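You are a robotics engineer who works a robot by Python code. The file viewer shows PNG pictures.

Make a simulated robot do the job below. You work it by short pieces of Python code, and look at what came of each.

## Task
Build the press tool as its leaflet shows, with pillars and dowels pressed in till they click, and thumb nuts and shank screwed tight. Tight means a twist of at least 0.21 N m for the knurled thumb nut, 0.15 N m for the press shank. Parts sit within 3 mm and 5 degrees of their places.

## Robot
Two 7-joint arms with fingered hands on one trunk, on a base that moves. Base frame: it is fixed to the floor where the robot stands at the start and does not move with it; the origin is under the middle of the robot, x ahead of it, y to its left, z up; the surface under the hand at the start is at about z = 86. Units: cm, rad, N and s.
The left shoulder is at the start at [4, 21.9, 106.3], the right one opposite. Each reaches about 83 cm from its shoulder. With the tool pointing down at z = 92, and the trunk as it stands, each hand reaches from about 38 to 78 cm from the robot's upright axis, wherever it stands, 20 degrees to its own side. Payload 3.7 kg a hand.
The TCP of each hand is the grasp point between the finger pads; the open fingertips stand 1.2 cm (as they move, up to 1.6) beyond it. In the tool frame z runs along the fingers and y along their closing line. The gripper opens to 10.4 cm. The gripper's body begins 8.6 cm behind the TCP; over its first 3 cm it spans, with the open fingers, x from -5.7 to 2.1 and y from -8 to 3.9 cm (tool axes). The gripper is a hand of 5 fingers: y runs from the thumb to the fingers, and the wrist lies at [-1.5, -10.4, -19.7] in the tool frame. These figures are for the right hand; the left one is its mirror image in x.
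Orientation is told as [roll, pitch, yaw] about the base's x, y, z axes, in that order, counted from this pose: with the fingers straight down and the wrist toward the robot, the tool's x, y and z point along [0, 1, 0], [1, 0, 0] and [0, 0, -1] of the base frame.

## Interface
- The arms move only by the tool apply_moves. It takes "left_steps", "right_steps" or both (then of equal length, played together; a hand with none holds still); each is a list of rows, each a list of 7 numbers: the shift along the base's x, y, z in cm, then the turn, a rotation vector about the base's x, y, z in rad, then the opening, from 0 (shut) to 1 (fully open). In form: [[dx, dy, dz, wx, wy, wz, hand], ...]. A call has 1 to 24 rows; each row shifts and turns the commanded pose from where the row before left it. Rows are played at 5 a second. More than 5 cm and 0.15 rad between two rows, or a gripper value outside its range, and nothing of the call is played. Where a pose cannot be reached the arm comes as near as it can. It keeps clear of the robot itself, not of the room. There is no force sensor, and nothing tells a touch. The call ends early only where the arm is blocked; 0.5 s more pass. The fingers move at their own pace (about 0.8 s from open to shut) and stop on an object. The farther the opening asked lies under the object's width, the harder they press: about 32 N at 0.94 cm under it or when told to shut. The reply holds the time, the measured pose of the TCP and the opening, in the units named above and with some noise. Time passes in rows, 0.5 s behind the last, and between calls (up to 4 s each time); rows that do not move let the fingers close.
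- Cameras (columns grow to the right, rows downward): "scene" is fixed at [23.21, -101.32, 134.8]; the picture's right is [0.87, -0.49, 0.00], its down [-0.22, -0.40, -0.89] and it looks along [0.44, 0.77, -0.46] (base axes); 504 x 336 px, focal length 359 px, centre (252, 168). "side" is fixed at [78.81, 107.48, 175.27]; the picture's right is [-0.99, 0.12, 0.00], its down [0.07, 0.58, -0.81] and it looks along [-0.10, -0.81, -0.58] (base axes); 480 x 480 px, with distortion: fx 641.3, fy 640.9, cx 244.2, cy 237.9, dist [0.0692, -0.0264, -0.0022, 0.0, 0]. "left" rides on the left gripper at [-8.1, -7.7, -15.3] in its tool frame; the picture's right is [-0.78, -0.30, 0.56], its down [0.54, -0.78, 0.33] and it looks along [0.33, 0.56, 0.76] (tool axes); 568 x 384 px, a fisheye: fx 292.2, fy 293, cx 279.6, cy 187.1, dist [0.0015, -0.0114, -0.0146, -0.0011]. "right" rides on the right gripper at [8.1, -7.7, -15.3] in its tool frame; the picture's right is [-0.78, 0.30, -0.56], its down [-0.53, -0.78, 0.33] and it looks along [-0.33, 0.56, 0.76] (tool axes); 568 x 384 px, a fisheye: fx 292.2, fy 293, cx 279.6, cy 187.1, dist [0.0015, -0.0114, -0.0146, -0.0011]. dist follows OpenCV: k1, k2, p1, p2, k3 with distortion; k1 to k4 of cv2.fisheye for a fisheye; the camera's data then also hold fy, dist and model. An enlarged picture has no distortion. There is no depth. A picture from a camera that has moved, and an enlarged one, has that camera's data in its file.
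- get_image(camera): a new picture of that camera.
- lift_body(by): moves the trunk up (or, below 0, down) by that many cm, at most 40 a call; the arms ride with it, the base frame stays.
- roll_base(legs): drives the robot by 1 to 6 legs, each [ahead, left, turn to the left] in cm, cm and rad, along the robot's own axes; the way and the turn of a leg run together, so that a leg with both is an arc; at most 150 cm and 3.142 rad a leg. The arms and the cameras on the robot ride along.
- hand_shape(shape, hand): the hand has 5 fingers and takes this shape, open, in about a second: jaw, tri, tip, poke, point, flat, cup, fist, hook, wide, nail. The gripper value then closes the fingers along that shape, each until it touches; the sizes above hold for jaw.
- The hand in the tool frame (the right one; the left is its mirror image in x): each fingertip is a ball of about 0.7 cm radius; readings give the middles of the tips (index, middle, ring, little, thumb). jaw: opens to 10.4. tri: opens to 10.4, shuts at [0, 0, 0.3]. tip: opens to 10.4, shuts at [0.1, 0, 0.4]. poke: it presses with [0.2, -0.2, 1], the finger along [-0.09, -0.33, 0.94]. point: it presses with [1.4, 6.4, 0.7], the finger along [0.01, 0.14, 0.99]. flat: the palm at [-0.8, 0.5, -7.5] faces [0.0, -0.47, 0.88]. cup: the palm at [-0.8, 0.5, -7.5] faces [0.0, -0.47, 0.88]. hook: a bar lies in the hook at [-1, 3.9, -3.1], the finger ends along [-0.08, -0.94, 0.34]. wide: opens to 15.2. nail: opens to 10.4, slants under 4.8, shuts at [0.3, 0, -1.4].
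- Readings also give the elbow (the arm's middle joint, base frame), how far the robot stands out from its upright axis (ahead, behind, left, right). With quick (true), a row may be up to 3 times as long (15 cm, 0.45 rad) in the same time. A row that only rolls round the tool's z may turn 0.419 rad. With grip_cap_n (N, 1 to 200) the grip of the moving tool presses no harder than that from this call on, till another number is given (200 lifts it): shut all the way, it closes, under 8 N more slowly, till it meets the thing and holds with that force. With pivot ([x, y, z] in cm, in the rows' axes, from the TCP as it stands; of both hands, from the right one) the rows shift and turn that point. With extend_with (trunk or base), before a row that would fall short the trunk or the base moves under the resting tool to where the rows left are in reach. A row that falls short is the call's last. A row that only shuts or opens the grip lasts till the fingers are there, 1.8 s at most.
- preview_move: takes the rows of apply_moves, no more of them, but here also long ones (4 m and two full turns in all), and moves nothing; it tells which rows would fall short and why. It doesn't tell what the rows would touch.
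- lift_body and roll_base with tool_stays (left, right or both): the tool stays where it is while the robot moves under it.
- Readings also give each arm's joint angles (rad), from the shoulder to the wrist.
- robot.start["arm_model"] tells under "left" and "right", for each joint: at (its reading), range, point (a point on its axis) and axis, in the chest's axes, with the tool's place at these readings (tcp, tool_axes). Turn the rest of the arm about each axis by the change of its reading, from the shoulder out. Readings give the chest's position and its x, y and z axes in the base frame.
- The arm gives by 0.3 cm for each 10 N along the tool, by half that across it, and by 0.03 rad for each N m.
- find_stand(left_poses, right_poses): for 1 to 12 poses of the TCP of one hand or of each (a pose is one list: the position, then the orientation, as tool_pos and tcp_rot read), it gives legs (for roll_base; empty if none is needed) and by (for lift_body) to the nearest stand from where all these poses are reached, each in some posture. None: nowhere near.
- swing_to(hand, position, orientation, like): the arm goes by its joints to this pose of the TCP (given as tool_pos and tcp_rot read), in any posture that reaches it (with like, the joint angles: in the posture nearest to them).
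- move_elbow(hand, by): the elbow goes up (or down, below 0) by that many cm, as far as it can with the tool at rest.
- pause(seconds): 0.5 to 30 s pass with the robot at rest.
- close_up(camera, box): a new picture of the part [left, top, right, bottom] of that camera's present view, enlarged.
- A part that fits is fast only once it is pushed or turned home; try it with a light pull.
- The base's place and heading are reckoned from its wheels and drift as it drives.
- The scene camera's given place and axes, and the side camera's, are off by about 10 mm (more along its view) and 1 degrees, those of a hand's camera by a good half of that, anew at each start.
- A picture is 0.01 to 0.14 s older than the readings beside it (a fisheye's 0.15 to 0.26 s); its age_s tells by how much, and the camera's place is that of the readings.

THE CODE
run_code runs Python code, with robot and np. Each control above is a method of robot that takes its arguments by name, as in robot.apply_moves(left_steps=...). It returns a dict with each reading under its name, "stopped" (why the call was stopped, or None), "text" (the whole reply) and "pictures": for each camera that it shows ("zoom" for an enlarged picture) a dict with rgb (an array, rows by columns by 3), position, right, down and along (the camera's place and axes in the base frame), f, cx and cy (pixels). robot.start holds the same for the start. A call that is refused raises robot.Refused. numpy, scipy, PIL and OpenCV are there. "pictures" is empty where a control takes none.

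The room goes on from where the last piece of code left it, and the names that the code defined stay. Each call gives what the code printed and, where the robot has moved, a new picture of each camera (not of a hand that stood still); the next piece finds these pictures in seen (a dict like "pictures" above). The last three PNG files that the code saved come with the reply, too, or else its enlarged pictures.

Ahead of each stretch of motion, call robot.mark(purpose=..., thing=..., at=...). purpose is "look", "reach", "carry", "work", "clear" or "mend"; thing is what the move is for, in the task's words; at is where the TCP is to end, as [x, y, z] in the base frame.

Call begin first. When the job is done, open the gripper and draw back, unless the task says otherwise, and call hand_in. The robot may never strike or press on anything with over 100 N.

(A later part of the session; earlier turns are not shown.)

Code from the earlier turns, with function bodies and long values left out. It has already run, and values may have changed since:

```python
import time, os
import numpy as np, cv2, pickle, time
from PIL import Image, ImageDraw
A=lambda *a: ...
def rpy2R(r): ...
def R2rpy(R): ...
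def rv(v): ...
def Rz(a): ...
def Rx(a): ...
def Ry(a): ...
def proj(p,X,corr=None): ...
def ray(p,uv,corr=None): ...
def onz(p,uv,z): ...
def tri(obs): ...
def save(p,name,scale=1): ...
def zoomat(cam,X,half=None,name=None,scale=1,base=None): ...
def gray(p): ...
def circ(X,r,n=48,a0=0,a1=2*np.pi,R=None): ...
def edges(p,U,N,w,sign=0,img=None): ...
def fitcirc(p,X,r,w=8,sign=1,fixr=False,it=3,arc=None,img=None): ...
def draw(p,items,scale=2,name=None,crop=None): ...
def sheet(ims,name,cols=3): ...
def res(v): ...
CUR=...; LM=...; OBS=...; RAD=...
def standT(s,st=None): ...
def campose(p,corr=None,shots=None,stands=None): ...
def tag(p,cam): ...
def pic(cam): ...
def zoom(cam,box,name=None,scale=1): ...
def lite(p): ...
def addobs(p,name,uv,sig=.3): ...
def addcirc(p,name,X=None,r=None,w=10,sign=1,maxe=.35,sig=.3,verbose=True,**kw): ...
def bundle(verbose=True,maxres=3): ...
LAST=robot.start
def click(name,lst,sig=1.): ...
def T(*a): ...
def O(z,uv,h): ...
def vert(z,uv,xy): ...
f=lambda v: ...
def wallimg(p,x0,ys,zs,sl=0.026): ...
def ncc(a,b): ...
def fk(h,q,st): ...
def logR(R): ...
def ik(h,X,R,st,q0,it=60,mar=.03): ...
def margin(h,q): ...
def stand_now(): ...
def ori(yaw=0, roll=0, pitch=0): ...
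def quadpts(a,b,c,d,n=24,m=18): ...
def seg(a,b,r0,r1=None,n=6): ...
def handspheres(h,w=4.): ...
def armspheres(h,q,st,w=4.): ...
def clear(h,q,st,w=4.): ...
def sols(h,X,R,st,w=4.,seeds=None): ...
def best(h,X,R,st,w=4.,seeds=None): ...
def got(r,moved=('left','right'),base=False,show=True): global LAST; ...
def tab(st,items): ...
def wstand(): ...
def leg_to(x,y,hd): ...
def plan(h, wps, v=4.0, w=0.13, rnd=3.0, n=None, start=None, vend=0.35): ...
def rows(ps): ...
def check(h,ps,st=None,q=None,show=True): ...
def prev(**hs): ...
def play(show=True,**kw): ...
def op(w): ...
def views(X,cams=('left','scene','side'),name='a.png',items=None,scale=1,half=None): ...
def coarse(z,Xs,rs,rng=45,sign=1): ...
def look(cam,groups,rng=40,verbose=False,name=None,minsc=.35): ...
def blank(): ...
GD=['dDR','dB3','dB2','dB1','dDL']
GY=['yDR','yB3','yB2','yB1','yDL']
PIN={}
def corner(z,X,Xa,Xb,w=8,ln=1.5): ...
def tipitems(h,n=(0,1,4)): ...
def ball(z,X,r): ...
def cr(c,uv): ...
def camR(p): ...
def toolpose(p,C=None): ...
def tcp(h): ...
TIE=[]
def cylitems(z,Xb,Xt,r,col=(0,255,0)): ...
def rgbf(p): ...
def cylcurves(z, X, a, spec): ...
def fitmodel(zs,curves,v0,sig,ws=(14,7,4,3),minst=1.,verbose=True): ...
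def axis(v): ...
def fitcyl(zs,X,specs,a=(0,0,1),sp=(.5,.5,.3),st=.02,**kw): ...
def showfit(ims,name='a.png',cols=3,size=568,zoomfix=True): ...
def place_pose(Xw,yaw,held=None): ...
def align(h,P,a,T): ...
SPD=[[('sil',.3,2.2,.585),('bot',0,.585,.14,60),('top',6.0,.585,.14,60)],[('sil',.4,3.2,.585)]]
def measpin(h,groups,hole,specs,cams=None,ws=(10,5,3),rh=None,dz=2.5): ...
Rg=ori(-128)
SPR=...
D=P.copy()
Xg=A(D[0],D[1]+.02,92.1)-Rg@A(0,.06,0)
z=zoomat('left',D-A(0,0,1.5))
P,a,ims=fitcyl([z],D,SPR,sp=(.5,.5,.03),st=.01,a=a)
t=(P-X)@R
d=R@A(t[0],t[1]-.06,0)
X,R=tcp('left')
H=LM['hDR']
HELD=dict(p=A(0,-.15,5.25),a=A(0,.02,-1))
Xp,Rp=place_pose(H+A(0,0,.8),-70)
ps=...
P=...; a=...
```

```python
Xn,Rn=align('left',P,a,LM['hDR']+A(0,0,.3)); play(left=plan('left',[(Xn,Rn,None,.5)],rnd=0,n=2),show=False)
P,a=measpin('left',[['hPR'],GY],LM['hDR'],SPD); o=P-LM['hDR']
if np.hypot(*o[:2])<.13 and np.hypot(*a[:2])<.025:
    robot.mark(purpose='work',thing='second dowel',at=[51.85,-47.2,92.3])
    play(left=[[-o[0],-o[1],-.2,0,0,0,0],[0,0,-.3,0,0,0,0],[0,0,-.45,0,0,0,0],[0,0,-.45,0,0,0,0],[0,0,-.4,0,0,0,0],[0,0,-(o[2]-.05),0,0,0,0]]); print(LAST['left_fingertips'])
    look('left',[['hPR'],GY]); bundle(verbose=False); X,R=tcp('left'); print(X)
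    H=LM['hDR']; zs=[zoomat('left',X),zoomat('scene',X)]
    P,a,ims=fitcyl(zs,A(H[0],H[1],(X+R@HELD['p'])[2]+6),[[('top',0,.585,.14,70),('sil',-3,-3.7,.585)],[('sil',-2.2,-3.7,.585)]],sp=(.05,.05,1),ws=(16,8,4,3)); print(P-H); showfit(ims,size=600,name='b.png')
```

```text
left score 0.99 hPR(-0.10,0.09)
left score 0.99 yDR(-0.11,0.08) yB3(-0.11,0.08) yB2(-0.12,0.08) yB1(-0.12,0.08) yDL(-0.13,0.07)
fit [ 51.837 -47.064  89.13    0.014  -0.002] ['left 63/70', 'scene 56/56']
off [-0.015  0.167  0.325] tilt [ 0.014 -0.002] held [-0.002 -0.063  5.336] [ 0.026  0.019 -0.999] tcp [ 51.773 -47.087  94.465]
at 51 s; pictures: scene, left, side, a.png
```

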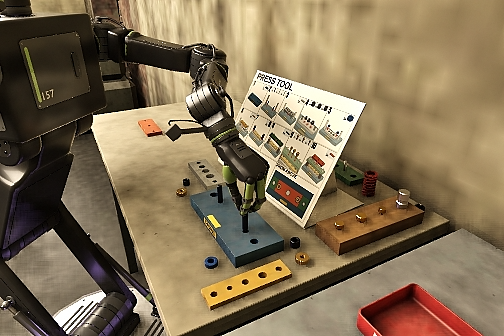

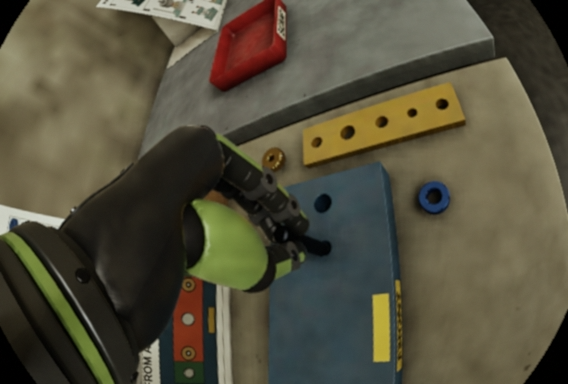

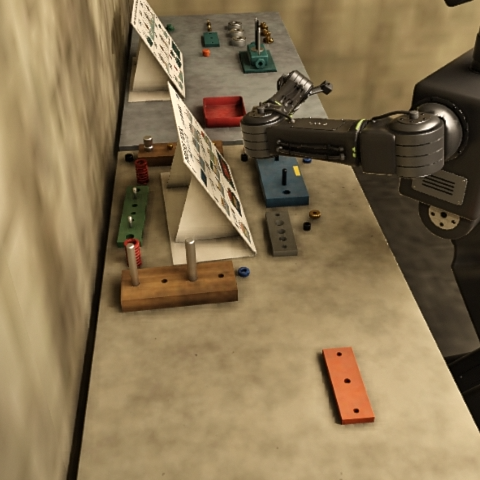

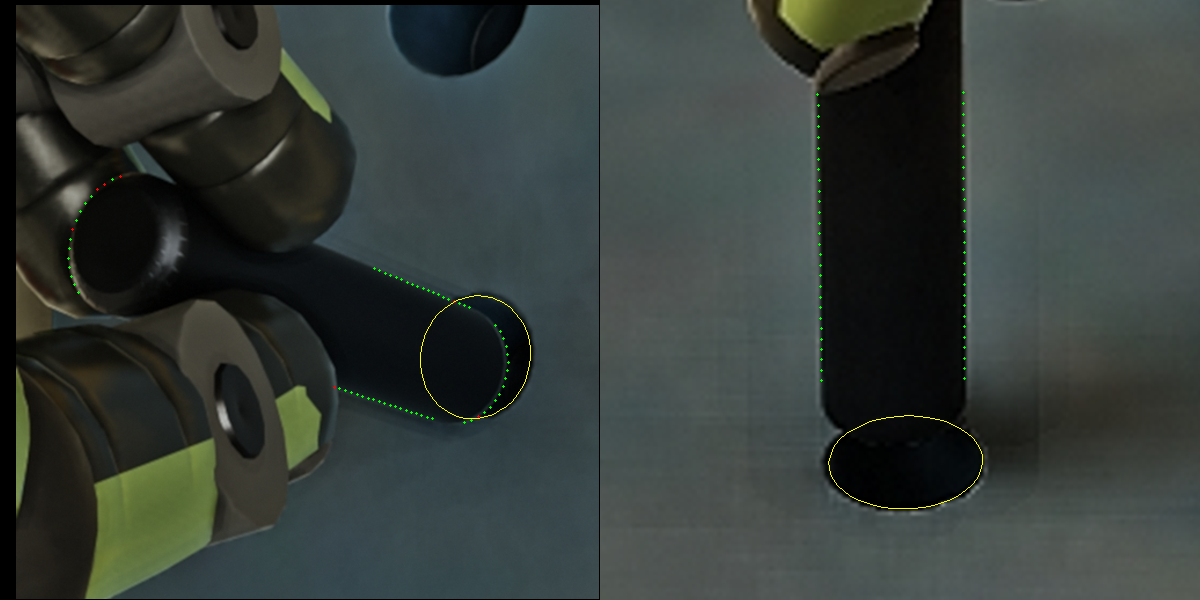

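```python
robot.mark(purpose='work',thing='second dowel',at=[51.85,-47.2,92.3])
play(left=[[0.01,-.13,-.1,0,0,0,0],[0,0,-.15,0,0,0,0],[0,0,-.25,0,0,0,0],[0,0,-.3,0,0,0,0]]); print(LAST['left_fingertips'])
look('left',[['hPR'],GY]); bundle(verbose=False); X,R=tcp('left'); print(X)
def meastop(h,H,L,r,c,spec,zguess=None,ws=(16,8,4,3),name='b.png',cams=None):
    X,R=tcp(h); z0=zguess or (X+R@HELD['p'])[2]+L; zs=[zoomat(c_,A(H[0],H[1],z0-1.5)) for c_ in (cams or (h,'scene'))]
    P,a,ims=fitcyl(zs,A(H[0],H[1],z0),spec,sp=(.15,.15,1),st=.04,ws=ws); print('top',P-H,'depth',L-(P-H)[2],'tilt',a[:2]); showfit(ims,size=600,name=name); return P,a
P,a=meastop('left',LM['hDR'],6,.585,.14,[[('top',0,.585,.14,70),('sil',-3.7,-4.7,.585)],[('sil',-2.4,-4.7,.585)]])
```

```text
t 52.6 stopped None chest [18.74, -1.04, 121.99]
  left [51.99, -46.75, 93.83] [0.012, -0.014, -1.213] w 0.3 q [1.37, 0.166, -1.566, 1.384, 0.838, -1.098, 0.979] elb [60.99, -9.09, 115.64]
  ! ["left joints allow a turn about the tool's z of: [1.396, -1.396]"]
[[-0.95, 0.37, 0.39], [0.92, 0.81, 0.35], [2.48, -0.47, -6.34], [3.61, -0.69, -6.8], [-0.02, -1.12, 0.3]]
left score 0.99 hPR(0.11,-0.10)
left score 0.99 yDR(0.11,-0.11) yB3(0.10,-0.11) yB2(0.10,-0.11) yB1(0.10,-0.11) yDL(0.09,-0.11)
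[ 51.657 -47.199  93.629]
fit [ 51.713 -47.198  94.38   -0.019  -0.001] ['left 29/39', 'scene 44/46']
top [-0.135  0.033  5.571] depth 0.4285301104334849 tilt [-0.019 -0.001]
at 53 s; pictures: scene, left, side, b.png
```

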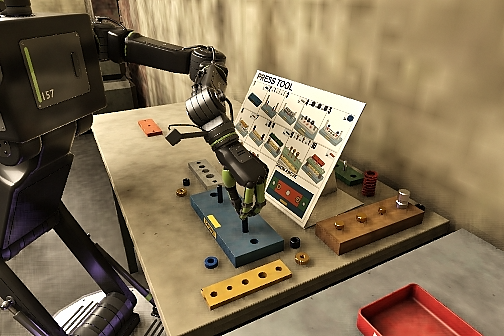

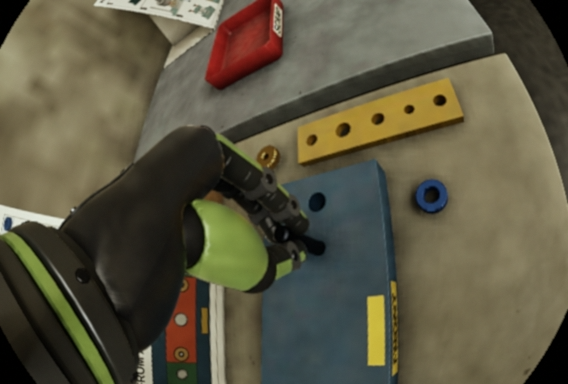

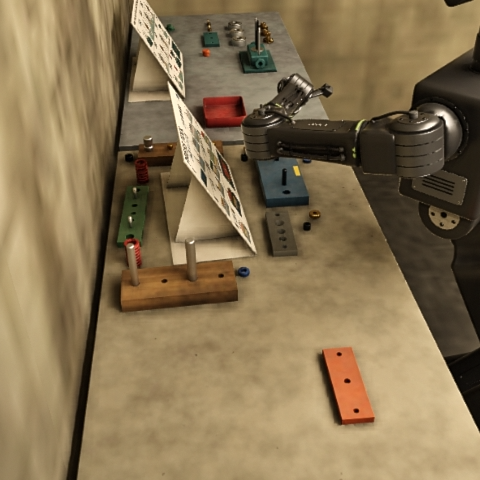

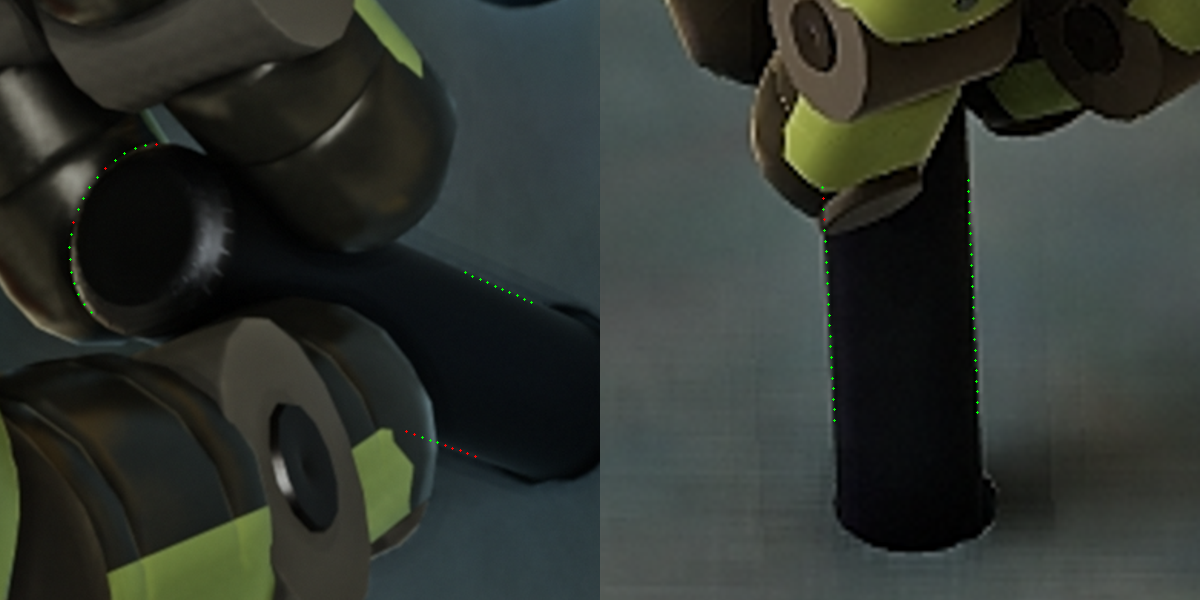

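```python
play(left=[[0.1,-.02,-.3,0,0,0,0],[0,0,-.45,0,0,0,0],[0,0,-.4,0,0,0,0],[0,0,-.1,0,0,0,0]],rest=False)
P,a=meastop('left',LM['hDR'],6,.585,.14,[[('sil',-2.2,-3.7,.585)]],cams=('scene',),zguess=93.4)
robot.mark(purpose='clear',thing='second dowel',at=[51.8,-47.2,98])
play(left=[[0,0,.1,0,0,0,op(.8)],[0,0,0,0,0,0,op(2.8)],[0,0,0,0,0,0,op(2.8)]],rest=False,show=False)
r=got(robot.hand_shape(shape='poke',hand='right'),moved=['right']); print(LAST['right_fingertips'])
def pokeR(h,yaw):
    f=A(-.09 if h=='right' else .09,-.33,.94); f/=np.linalg.norm(f); R=ori(yaw); return rv(np.cross(R@f,[0,0,-1.])/np.linalg.norm(np.cross(R@f,[0,0,-1.]))*np.arccos(f[2]))@R
PK={'right':A(.2,-.2,1.),'left':A(-.2,-.2,1.)}
Rk=pokeR('right',-10); Xk=LM['hDR']+A(0,0,4.6+1.5)-Rk@PK['right']
D=PIN['thick']; Rg=ori(-75); X,R=tcp('left')
pl=plan('left',[(X+A(0,0,5),None,None,2.5),((55,-32,102),ori(-80),None),((60,-14,104),ori(-95),None),((70,2,107),ori(-90),op(3.6)),(A(D[0],D[1],105),Rg,None),(A(D[0],D[1],102),None,None,2)],rnd=4); check('left',pl)
pr=plan('right',[((36,-52,118),pokeR('right',-25),None),(Xk+A(0,0,6),Rk,None),(Xk,None,None,2)],rnd=6); check('right',pr); prev(left=pl); prev(right=pr)
```

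```text
t 54.2 stopped None chest [18.69, -1.12, 122.21]
  left [52.23, -47.06, 92.81] [0.013, -0.014, -1.214] w 0.42 q [1.356, 0.159, -1.585, 1.358, 0.827, -1.066, 0.983] elb [60.79, -9.63, 115.81]
  ! ["left joints allow a turn about the tool's z of: [1.396, -1.396]"]
fit [ 51.989 -47.38   93.185   0.034  -0.003] ['scene 28/30']
top [ 0.141 -0.15   4.376] depth 1.6237266973696762 tilt [ 0.034 -0.003]
t 57.4 stopped None chest [18.71, -1.14, 122.21]
  right [15.93, -47.88, 133.53] [0.002, 0.0, -0.821] w 0.02 q [2.244, 1.234, -1.121, 1.915, 1.752, -2.012, 0.724] elb [-10.02, -45.34, 130.6]
[[0.13, 0.52, 0.42], [-1.0, -0.22, -4.33], [-2.55, -0.69, -5.16], [-3.9, -0.89, -5.56], [0.97, 0.12, -3.93]]
left 21 rows {'leaf': (2.9, 15), 'wall': (14.69, 21), 'chest': (8.23, 0), 'armz': (107.18, 0), '-err': (-0.01, 9), 'jm': (0.21, 12)} q [ 1.461  1.758 -1.495  1.89   1.835 -0.934 -0.435] elb [ 58.48   35.145 122.752]
right 17 rows {'leaf': (11.16, 17), 'wall': (40.09, 17), 'chest': (13.71, 17), 'armz': (105.85, 17), '-err': (-0.01, 0), 'jm': (0.01, 0)} q [ 1.278  0.763 -1.54   1.712  0.921 -0.493  0.609] elb [  6.103 -49.617 115.401]
preview: ['every row is in reach']
preview: ['every row is in reach']
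at 57 s; pictures: scene, right, left, side, b.png
```

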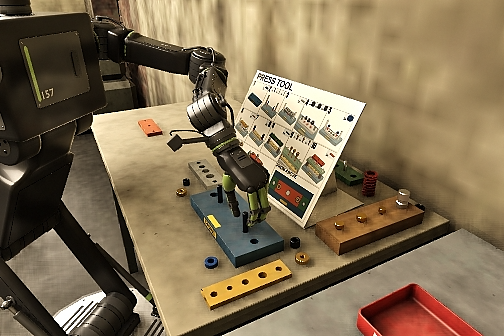

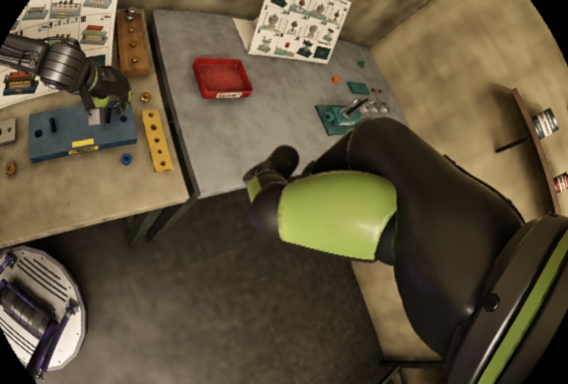

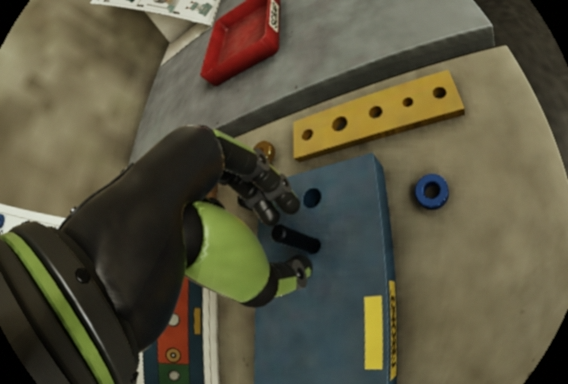

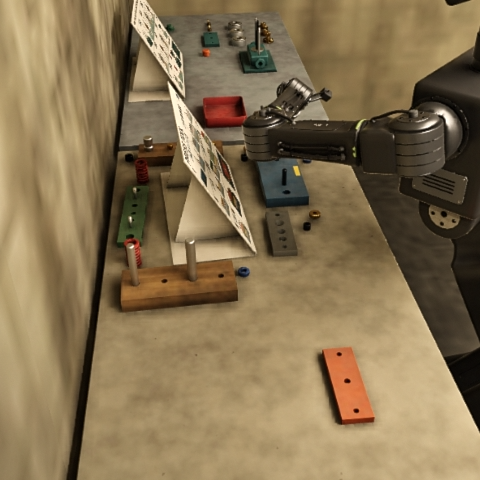

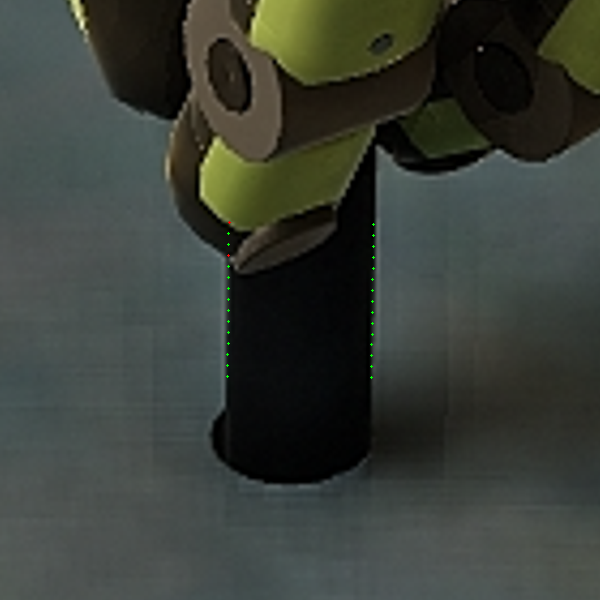

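```python
robot.mark(purpose='reach',thing='thick pillar (left hand) and dowel to press (right hand)',at=[float(D[0]),float(D[1]),102.])
play(left=pl,right=[pr[0]]*4+pr); print(LAST['right_fingertips'])
look('right',[['hPR'],['hPL'],GY,GD],rng=50); look('left',[GD,['rk1']],rng=50); bundle(); X,R=tcp('right'); print(X-Xk,logR(R@Rk.T))
tip=X+R@A(LAST['right_fingertips'][0]); Z={c:zoomat(c,tip) for c in('right','scene','side')}
showfit([(z,[('loop',ball(z,tip,.7)),('loop',circ(LM['hDR']+A(0,0,4.5),.45),(255,255,0)),('x',X+R@PK['right'],(255,0,0))]) for z in Z.values()],size=600)
```

```text
t 62.7 stopped None chest [19.01, -0.76, 122.09]
  left [77.85, 2.19, 102.02] [-0.003, -0.007, -1.303] w 3.44 q [1.414, 1.763, -1.452, 1.895, 1.85, -0.92, -0.438] elb [57.63, 35.5, 122.88]
  right [51.83, -47.04, 96.27] [0.088, -0.337, -0.179] w 0.02 q [1.26, 0.771, -1.499, 1.731, 0.922, -0.522, 0.59] elb [5.83, -49.48, 114.76]
  ! ["left joints allow a turn about the tool's z of: [2.793, -2.967]", "right joints allow a turn about the tool's z of: [2.793, -0.175]"]
[[0.25, -0.06, 0.3], [-0.89, -0.4, -4.75], [-2.45, -0.69, -5.6], [-3.72, -0.8, -6.2], [0.61, -0.3, -4.15]]
right score 0.99 hPR(0.11,-0.04)
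right score 0.99 hPL(0.10,0.07)
right score 0.44 yB3(0.08,-0.09) yB2(0.06,-0.09)
right ['dDR', 'dB3', 'dB2', 'dB1', 'dDL'] out of view
left score 0.99 dDR(0.06,0.06) dB3(0.05,0.04) dB2(0.05,0.02) dB1(0.05,0.02) dDL(0.04,0.01)
left score 0.84 rk1(-0.01,-0.01)
scene [  7.197 -12.424   8.045] [ 0.557  0.353 -0.363] sd [0.8   2.196 1.5  ] [0.256 0.12  0.147]
side [-3.917 -2.431 12.592] [-0.532 -0.05  -1.032] sd [0.526 2.073 1.756] [0.318 0.132 0.173]
left [ 1.216 -7.261 -1.493] [-0.363  0.276 -0.357] sd [1.606 1.387 1.761] [0.056 0.065 0.101]
right [ 3.765 -3.912  6.217] [0.323 0.549 0.449] sd [2.496 2.309 2.377] [0.127 0.122 0.131]
stand 1 [-0.053 -0.212 -0.008] [0.132 0.122 0.002]
median res 0.20923406830877592 n 195
[-0.114  0.303  0.261] [-0.004 -0.001  0.004]
at 63 s; pictures: scene, right, left, side, a.png
```

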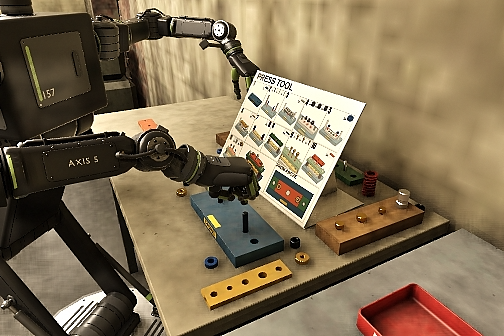

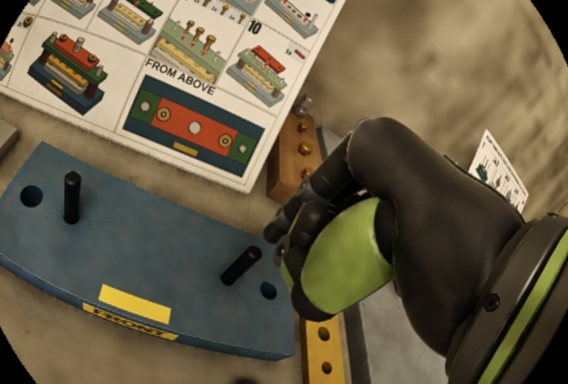

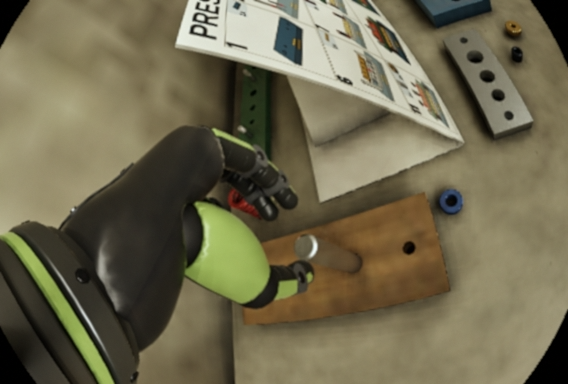

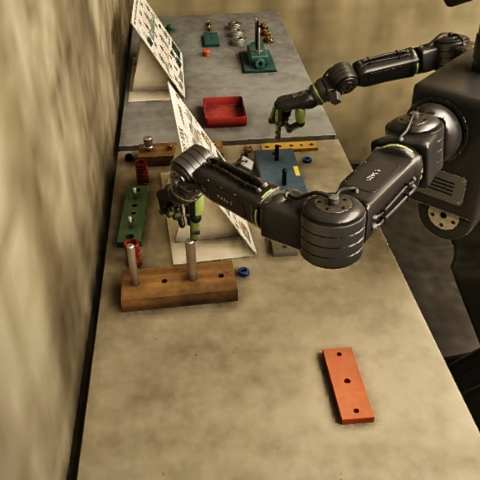

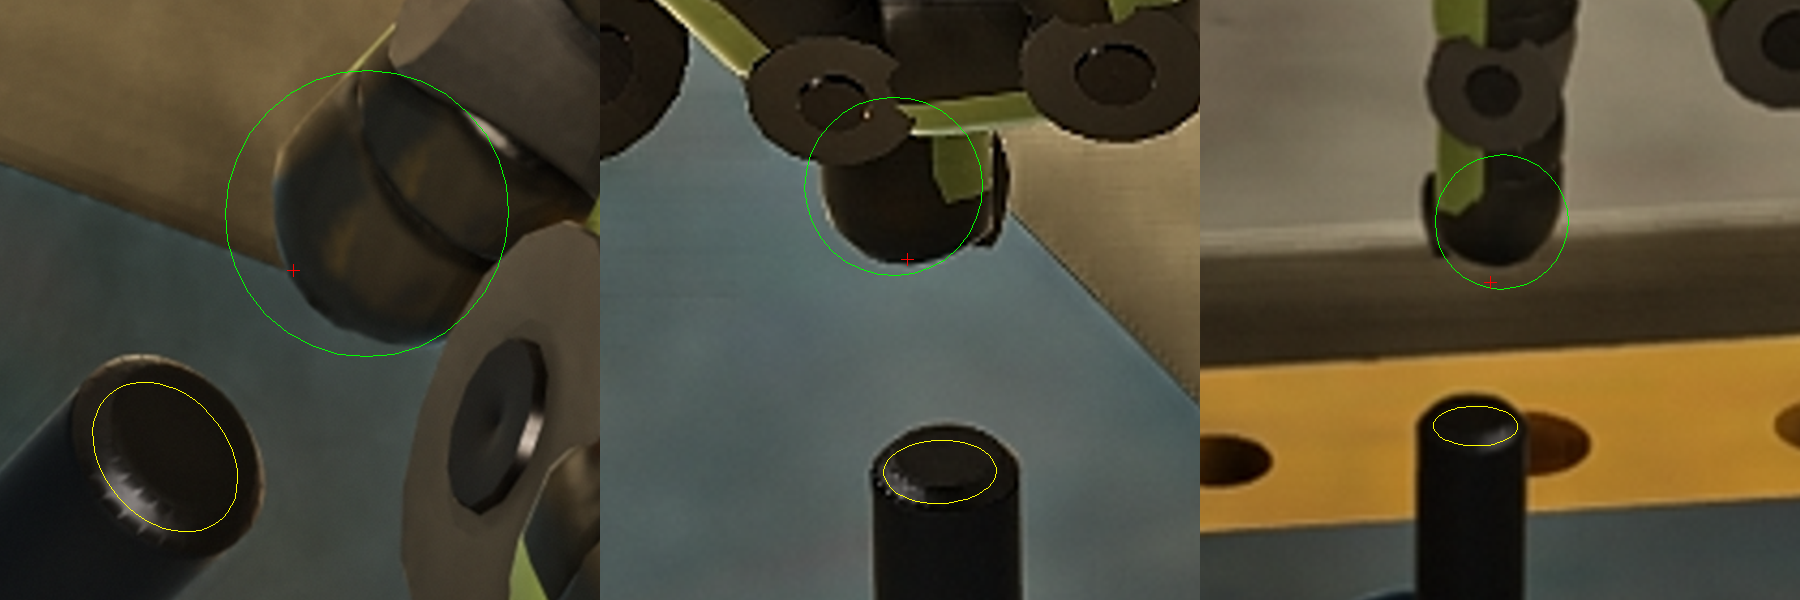

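```python
def ballcurves(z,X,r,a0,a1):
    t=campose(z)[1]; d=(X-t)/np.linalg.norm(X-t); dn=A(0,0,-1.); dn=dn-d*(dn@d); dn/=np.linalg.norm(dn); rt=np.cross(dn,d); an=np.radians(np.linspace(a0,a1,20))[:,None]
    P=lambda an:X+r*(np.cos(an)*dn+np.sin(an)*rt); U=proj(z,P(an)); T=proj(z,P(an+.01))-U; N=np.stack([T[:,1],-T[:,0]],1); return U,N/np.linalg.norm(N,axis=1,keepdims=True)
zs=list(Z.values()); rg=[(-70,50),(-80,20),(-20,80)]
v,ims=fitmodel(zs,lambda i,z,v:ballcurves(z,v[:3],v[3],*rg[i]),[*(tip+A(.07,-.06,.1)),.63],[.3,.3,.3,.05]); print(v[:3]-tip,(v[:3]-X)@R); TB=v[:3]
LM['tipR_poke']=TB.copy()
for z in zs: addobs(z,'tipR_poke',proj(z,TB),1.5)
TIE.append(('tipR_poke',lite(zs[0]),A(LAST['right_fingertips'][0]),.1))
TOP={}
for k in ['hDR','hDL']:
    z2=[zoomat(c,LM[k]+A(0,0,3)) for c in(('right','scene','side') if k=='hDR' else ('right','side'))]
    P,a,im=fitcyl(z2,LM[k]+A(0,0,4.6),[('top',0,.585,.14,60),('sil',-.4,-3.5,.585)],sp=(.2,.2,.3)); print(k,P-LM[k],a); TOP[k]=P; ims+=im
showfit(ims,cols=4,size=450)
```

```text
fit [ 51.639 -47.089  96.015   0.665] ['right 17/20', 'scene 19/20', 'side 20/20']
[ 0.007 -0.163  0.139] [0.102 0.021 0.168]
fit [ 51.841 -47.271  93.456   0.002   0.   ] ['right 71/78', 'scene 78/78', 'side 73/78']
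hDR [ 0.03  -0.024  4.637] [0.002 0.    1.   ]
fit [ 52.071 -34.003  93.333  -0.008   0.002] ['right 78/78', 'side 78/78']
hDL [-0.003  0.041  4.514] [-0.008  0.002  1.   ]
at 63 s; pictures: a.png
```

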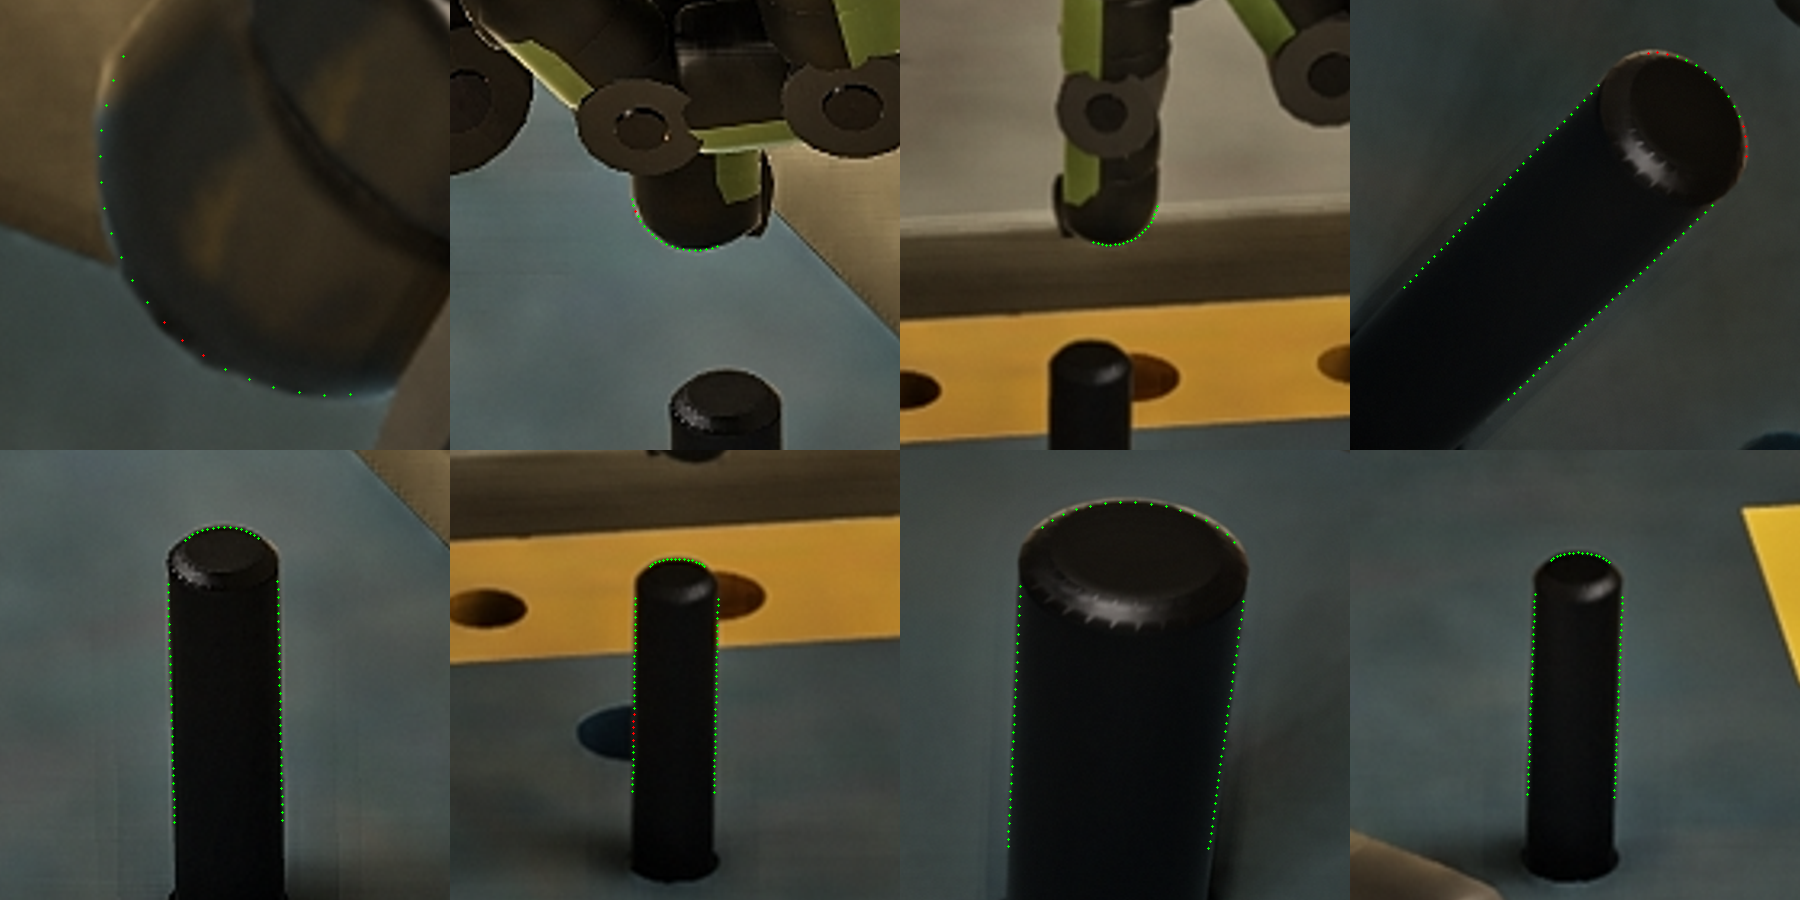

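```python
robot.mark(purpose='work',thing='right dowel (press till it clicks)',at=[51.9,-47.3,93.4])
d=TOP['hDR']-TB; z0=LAST['right_tool_pos'][2]
play(right=[[d[0],d[1],-.8,0,0,0,1],[0,0,-.7,0,0,0,1],[0,0,-.4,0,0,0,1],[0,0,-.35,0,0,0,1],[0,0,-.35,0,0,0,1],[0,0,-.35,0,0,0,1]]); print(LAST['right_fingertips'][0],'moved',LAST['right_tool_pos'][2]-z0)
def pressview(k,hh,r=.585,c=.14,cams=('right','scene','side')):
    zs=[zoomat(c_,LM[k]+A(0,0,hh)) for c_ in cams]
    showfit([(z,[('loop',circ(LM[k]+A(0,0,hh-c),r),(255,255,0)),('loop',circ(LM[k],r+.04))]) for z in zs],size=600); return zs
zs=pressview('hDR',4.0)
```

```text
t 64.7 stopped None chest [18.97, -0.66, 122.26]
  right [52.02, -47.33, 94.06] [0.089, -0.346, -0.177] w 0.02 q [1.222, 0.752, -1.522, 1.681, 0.88, -0.457, 0.595] elb [6.2, -49.12, 113.87]
  ! ["right joints allow a turn about the tool's z of: [2.967, -0.175]"]
[0.24, 0.16, 0.37] moved -2.230000000000004
at 65 s; pictures: scene, right, side, a.png
```

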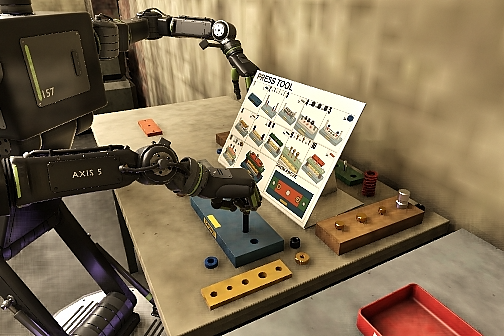

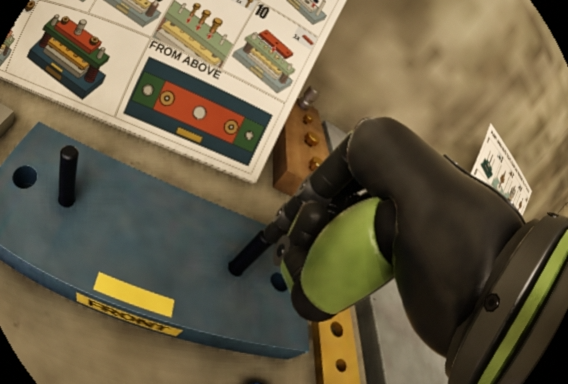

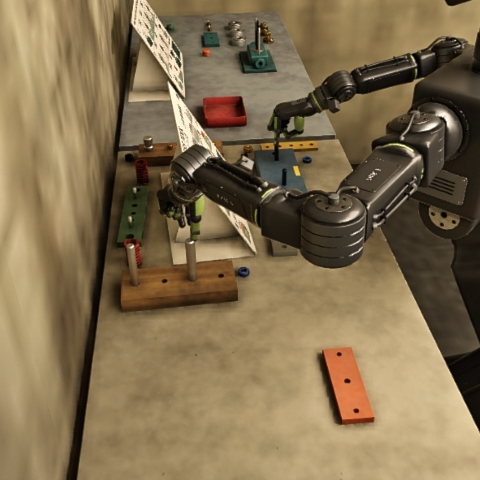

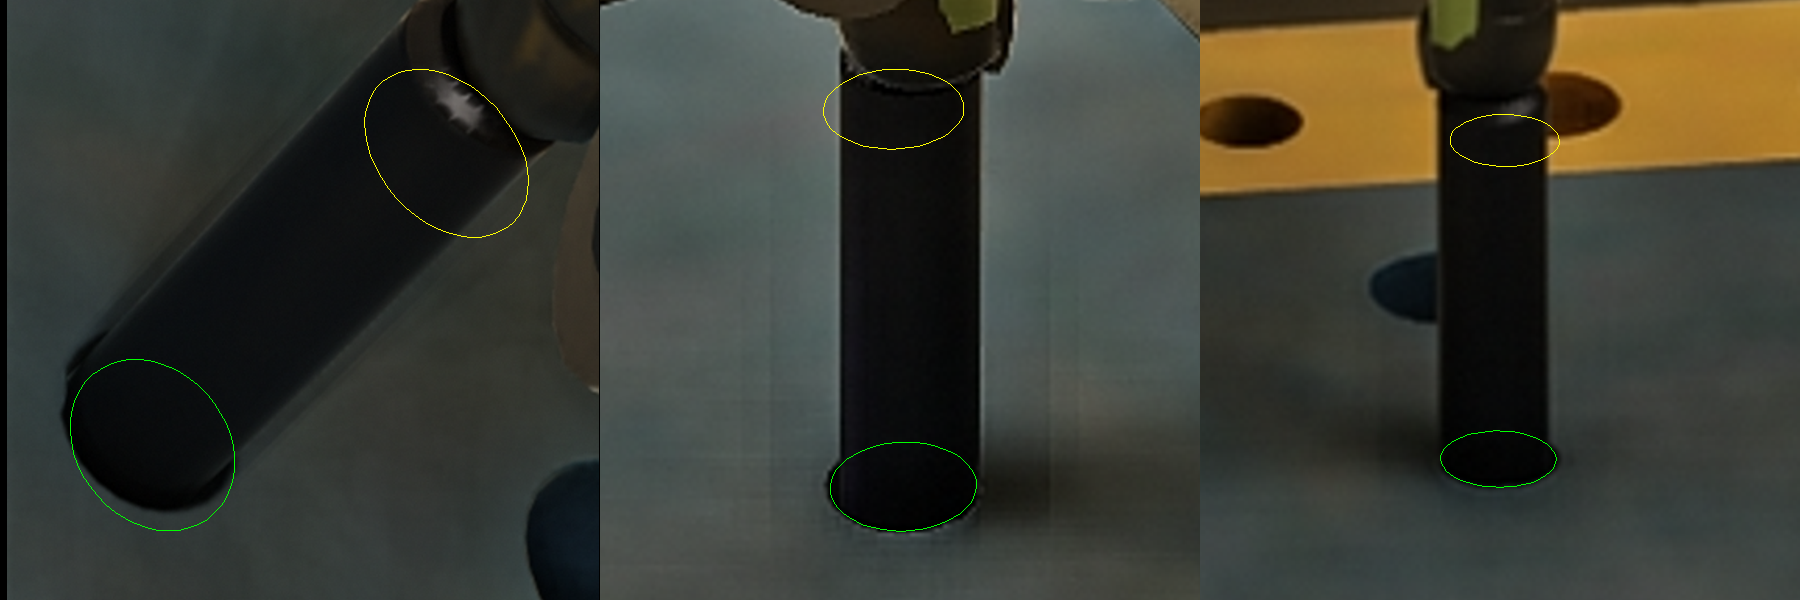

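```python
fl=sorted(os.listdir('pics')); print(len(fl),fl[-5:]); print(Image.open('pics/'+fl[-1]).info)
cand=[o for o in OBS if o[1] in('hPL','hPR','hDR','hDL') and o[0]['cam'] in('left','right')]
import json
meta={}
for f in fl:
    if f.endswith('png'):
        meta[f]=Image.open('pics/'+f).info
print(list(meta.items())[100])
```

```text
1048 ['485_right.png', '485_scene.json', '485_scene.png', '485_side.json', '485_side.png']
{}
('094_zoom.png', {})
at 65 s; pictures: none, as the robot has not moved
```

```python
js={f[:-5]:json.load(open('pics/'+f)) for f in fl if f.endswith('json')}
print(list(js.items())[100])
def reload(p):
    for f,j in js.items():
        j=j.get('camera',j) if isinstance(j.get('camera',None),dict) else j
        if abs(j.get('f',0)-p['f'])<.06 and abs(j.get('cx',0)-p['cx'])<.06 and abs(j.get('cy',0)-p['cy'])<.06 and np.allclose(j['position'],p['position'],atol=.006):
            q=dict(p); q['rgb']=np.array(Image.open('pics/'+f+'.png').convert('RGB')); return q
its=[]
for o in cand:
    t=campose(o[0])[1]; d=t-LM[o[1]]; el=np.degrees(np.arctan2(d[2],np.hypot(*d[:2])))
    if el>(58 if o[1][1]=='D' else 52):
        q=reload(o[0]); print(o[0]['shot'],o[1],round(el),round(np.linalg.norm(d)),q is not None)
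        if q is not None: q['rgb']=np.clip(q['rgb']*2.5,0,255).astype(np.uint8); its.append((q,[('loop',circ(LM[o[1]],RAD[o[1]])),('pts',circ(LM[o[1]]-A(0,0,1.6),RAD[o[1]],24),(255,0,0)),('pts',circ(LM[o[1]]-A(0,0,2),RAD[o[1]],24),(255,255,0))]))
showfit(its[-12:],cols=4,size=450)
```

```text
('094_zoom', {'position': [23.21, -101.32, 134.8], 'right': [0.8694, -0.494, 0.0], 'down': [-0.2249, -0.3959, -0.8903], 'along': [0.4398, 0.7741, -0.4553], 'f': 887.0, 'cx': 622.6, 'cy': -79.1, 'age_s': 0.093})
l0 hPL 57 55 True
r0 hPL 58 51 True
l2 hPL 65 69 True
l2 hDL 62 70 True
l2 hPR 52 78 True
r2 hPL 65 65 True
r2 hDL 65 66 True
r2 hDR 60 68 True
r2 hPR 59 70 True
l3 hPL 77 64 True
l3 hDL 76 64 True
l3 hDR 71 66 True
l3 hPR 68 67 True
r3 hPL 58 70 True
r3 hDL 59 70 True
r3 hDR 58 70 True
r3 hPR 57 71 True
l14 hPL 63 24 True
l16 hPL 63 23 True
l18 hPL 61 22 True
l28 hPR 58 25 True
l30 hPR 57 25 True
l32 hPR 56 24 True
r37 hPL 53 24 True
at 65 s; pictures: a.png
```

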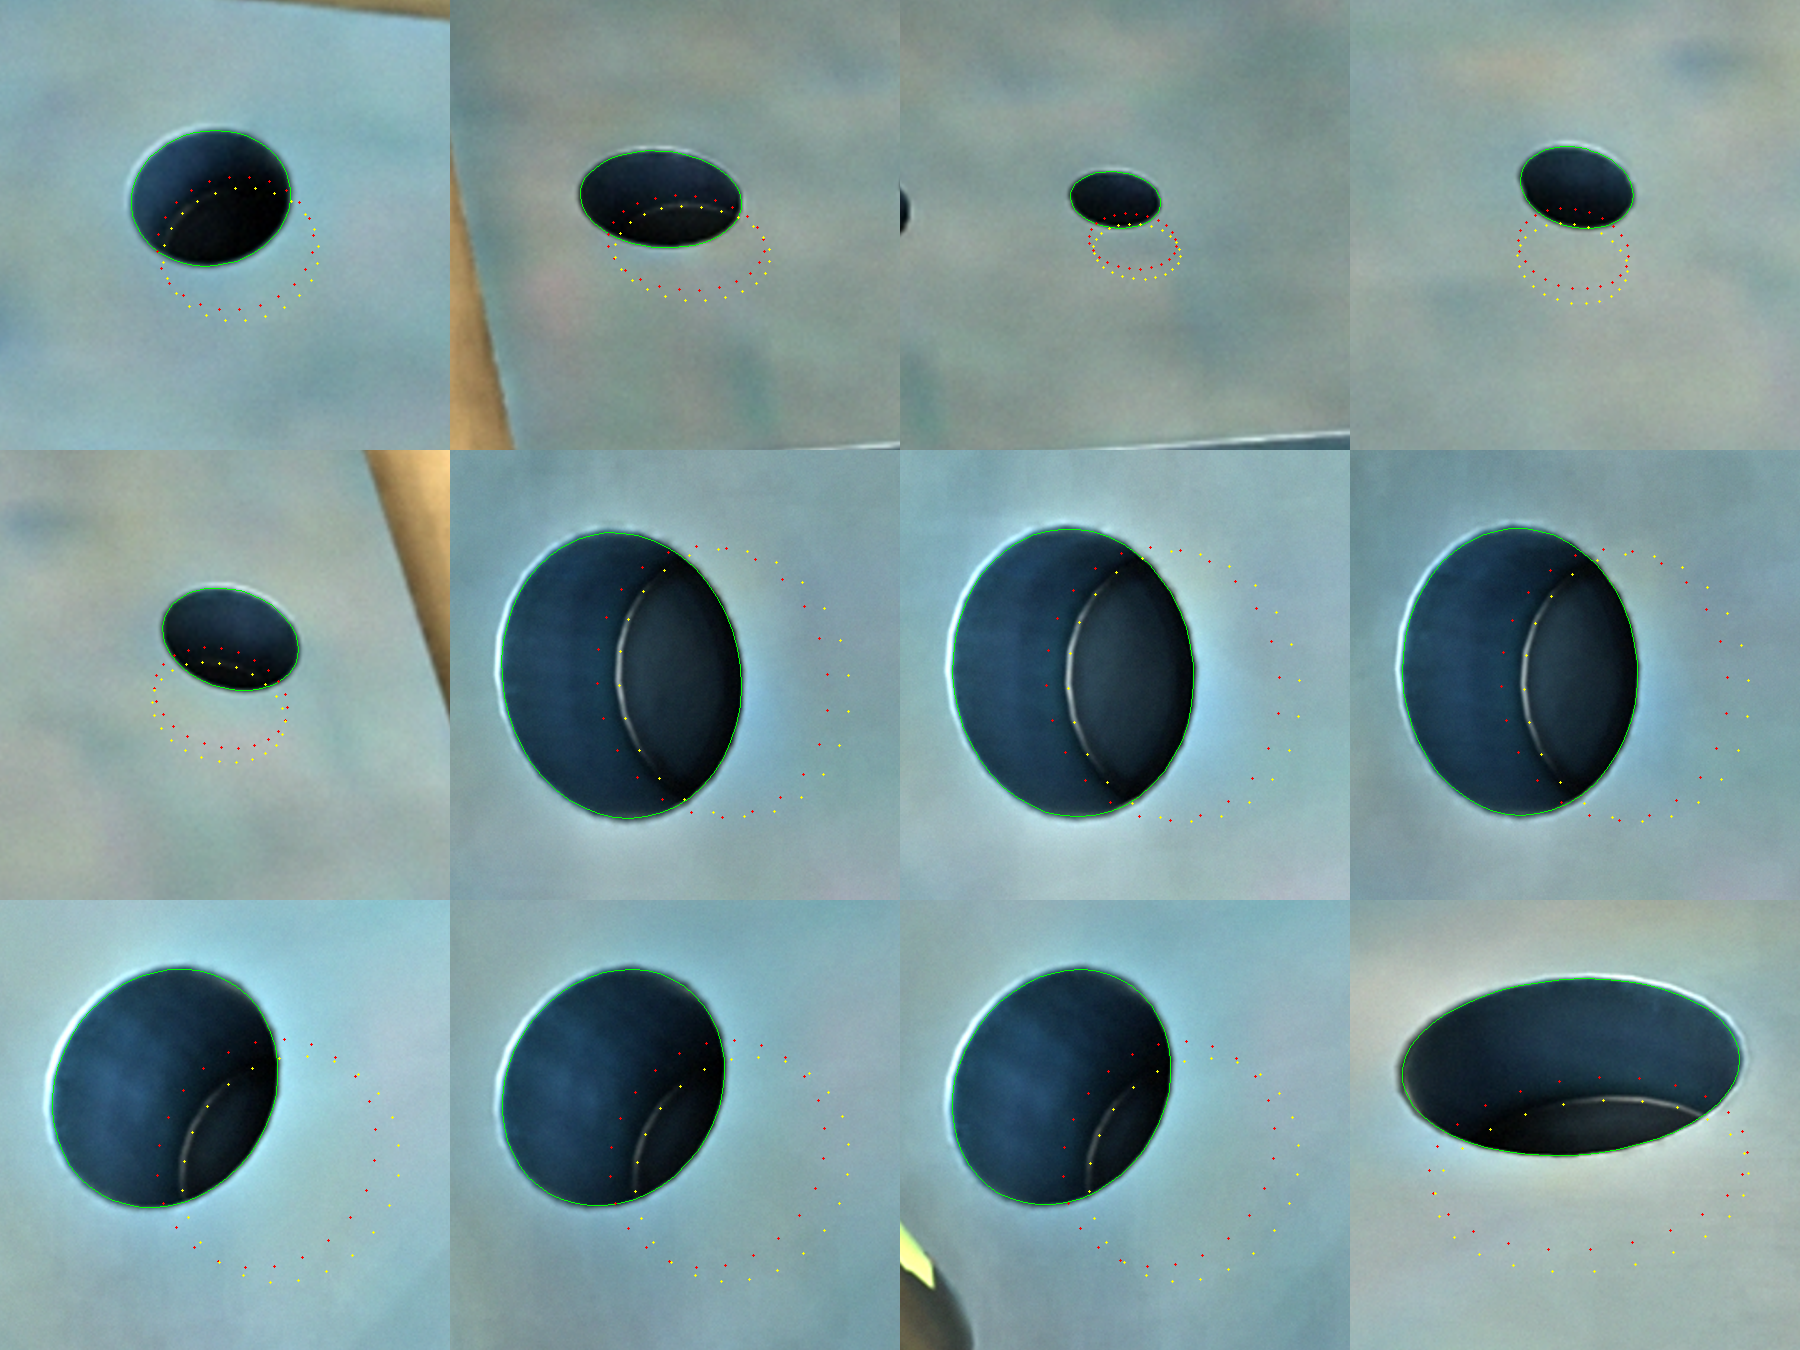

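```python
its=[]
for o in cand:
    if o[0]['shot'] in('l3',) and o[1][1]=='D' or (o[0]['shot']=='l28' and o[1]=='hPR'):
        k=o[1] if o[1][1]=='D' else 'hDR'
        q=reload(o[0]); q['rgb']=np.clip(q['rgb']*3.,0,255).astype(np.uint8); its.append((q,[('loop',circ(LM[k],RAD[k])),('pts',circ(LM[k]-A(0,0,1.6),RAD[k],24),(255,0,0)),('pts',circ(LM[k]-A(0,0,2),RAD[k],24),(255,255,0))]))
showfit(its,size=600)
look('right',[['hPL'],GY[:3]],rng=50); bundle(verbose=False)
zs=[zoomat(c,LM['hDR']+A(0,0,3)) for c in('right','scene','side')]
P,a,im=fitcyl(zs,LM['hDR']+A(.08,0,4.42),[[('sil',-.6,-3.5,.585),('near',-.14,.585,50)],[('sil',-.6,-3.5,.585)],[('sil',-.6,-3.5,.585)]],sp=(.2,.2,.3),ws=(7,4,3)); print(P-LM['hDR'],a); showfit(im,'b.png')
```

```text
right score 0.99 hPL(0.15,0.06)
right score 0.67 yB3(0.15,0.01) yB2(0.15,0.00)
fit [ 51.914 -47.24   93.257   0.023  -0.005] ['right 68/71', 'scene 58/58', 'side 52/58']
[ 0.156 -0.027  4.473] [ 0.023 -0.005  1.   ]
at 65 s; pictures: a.png, b.png
```

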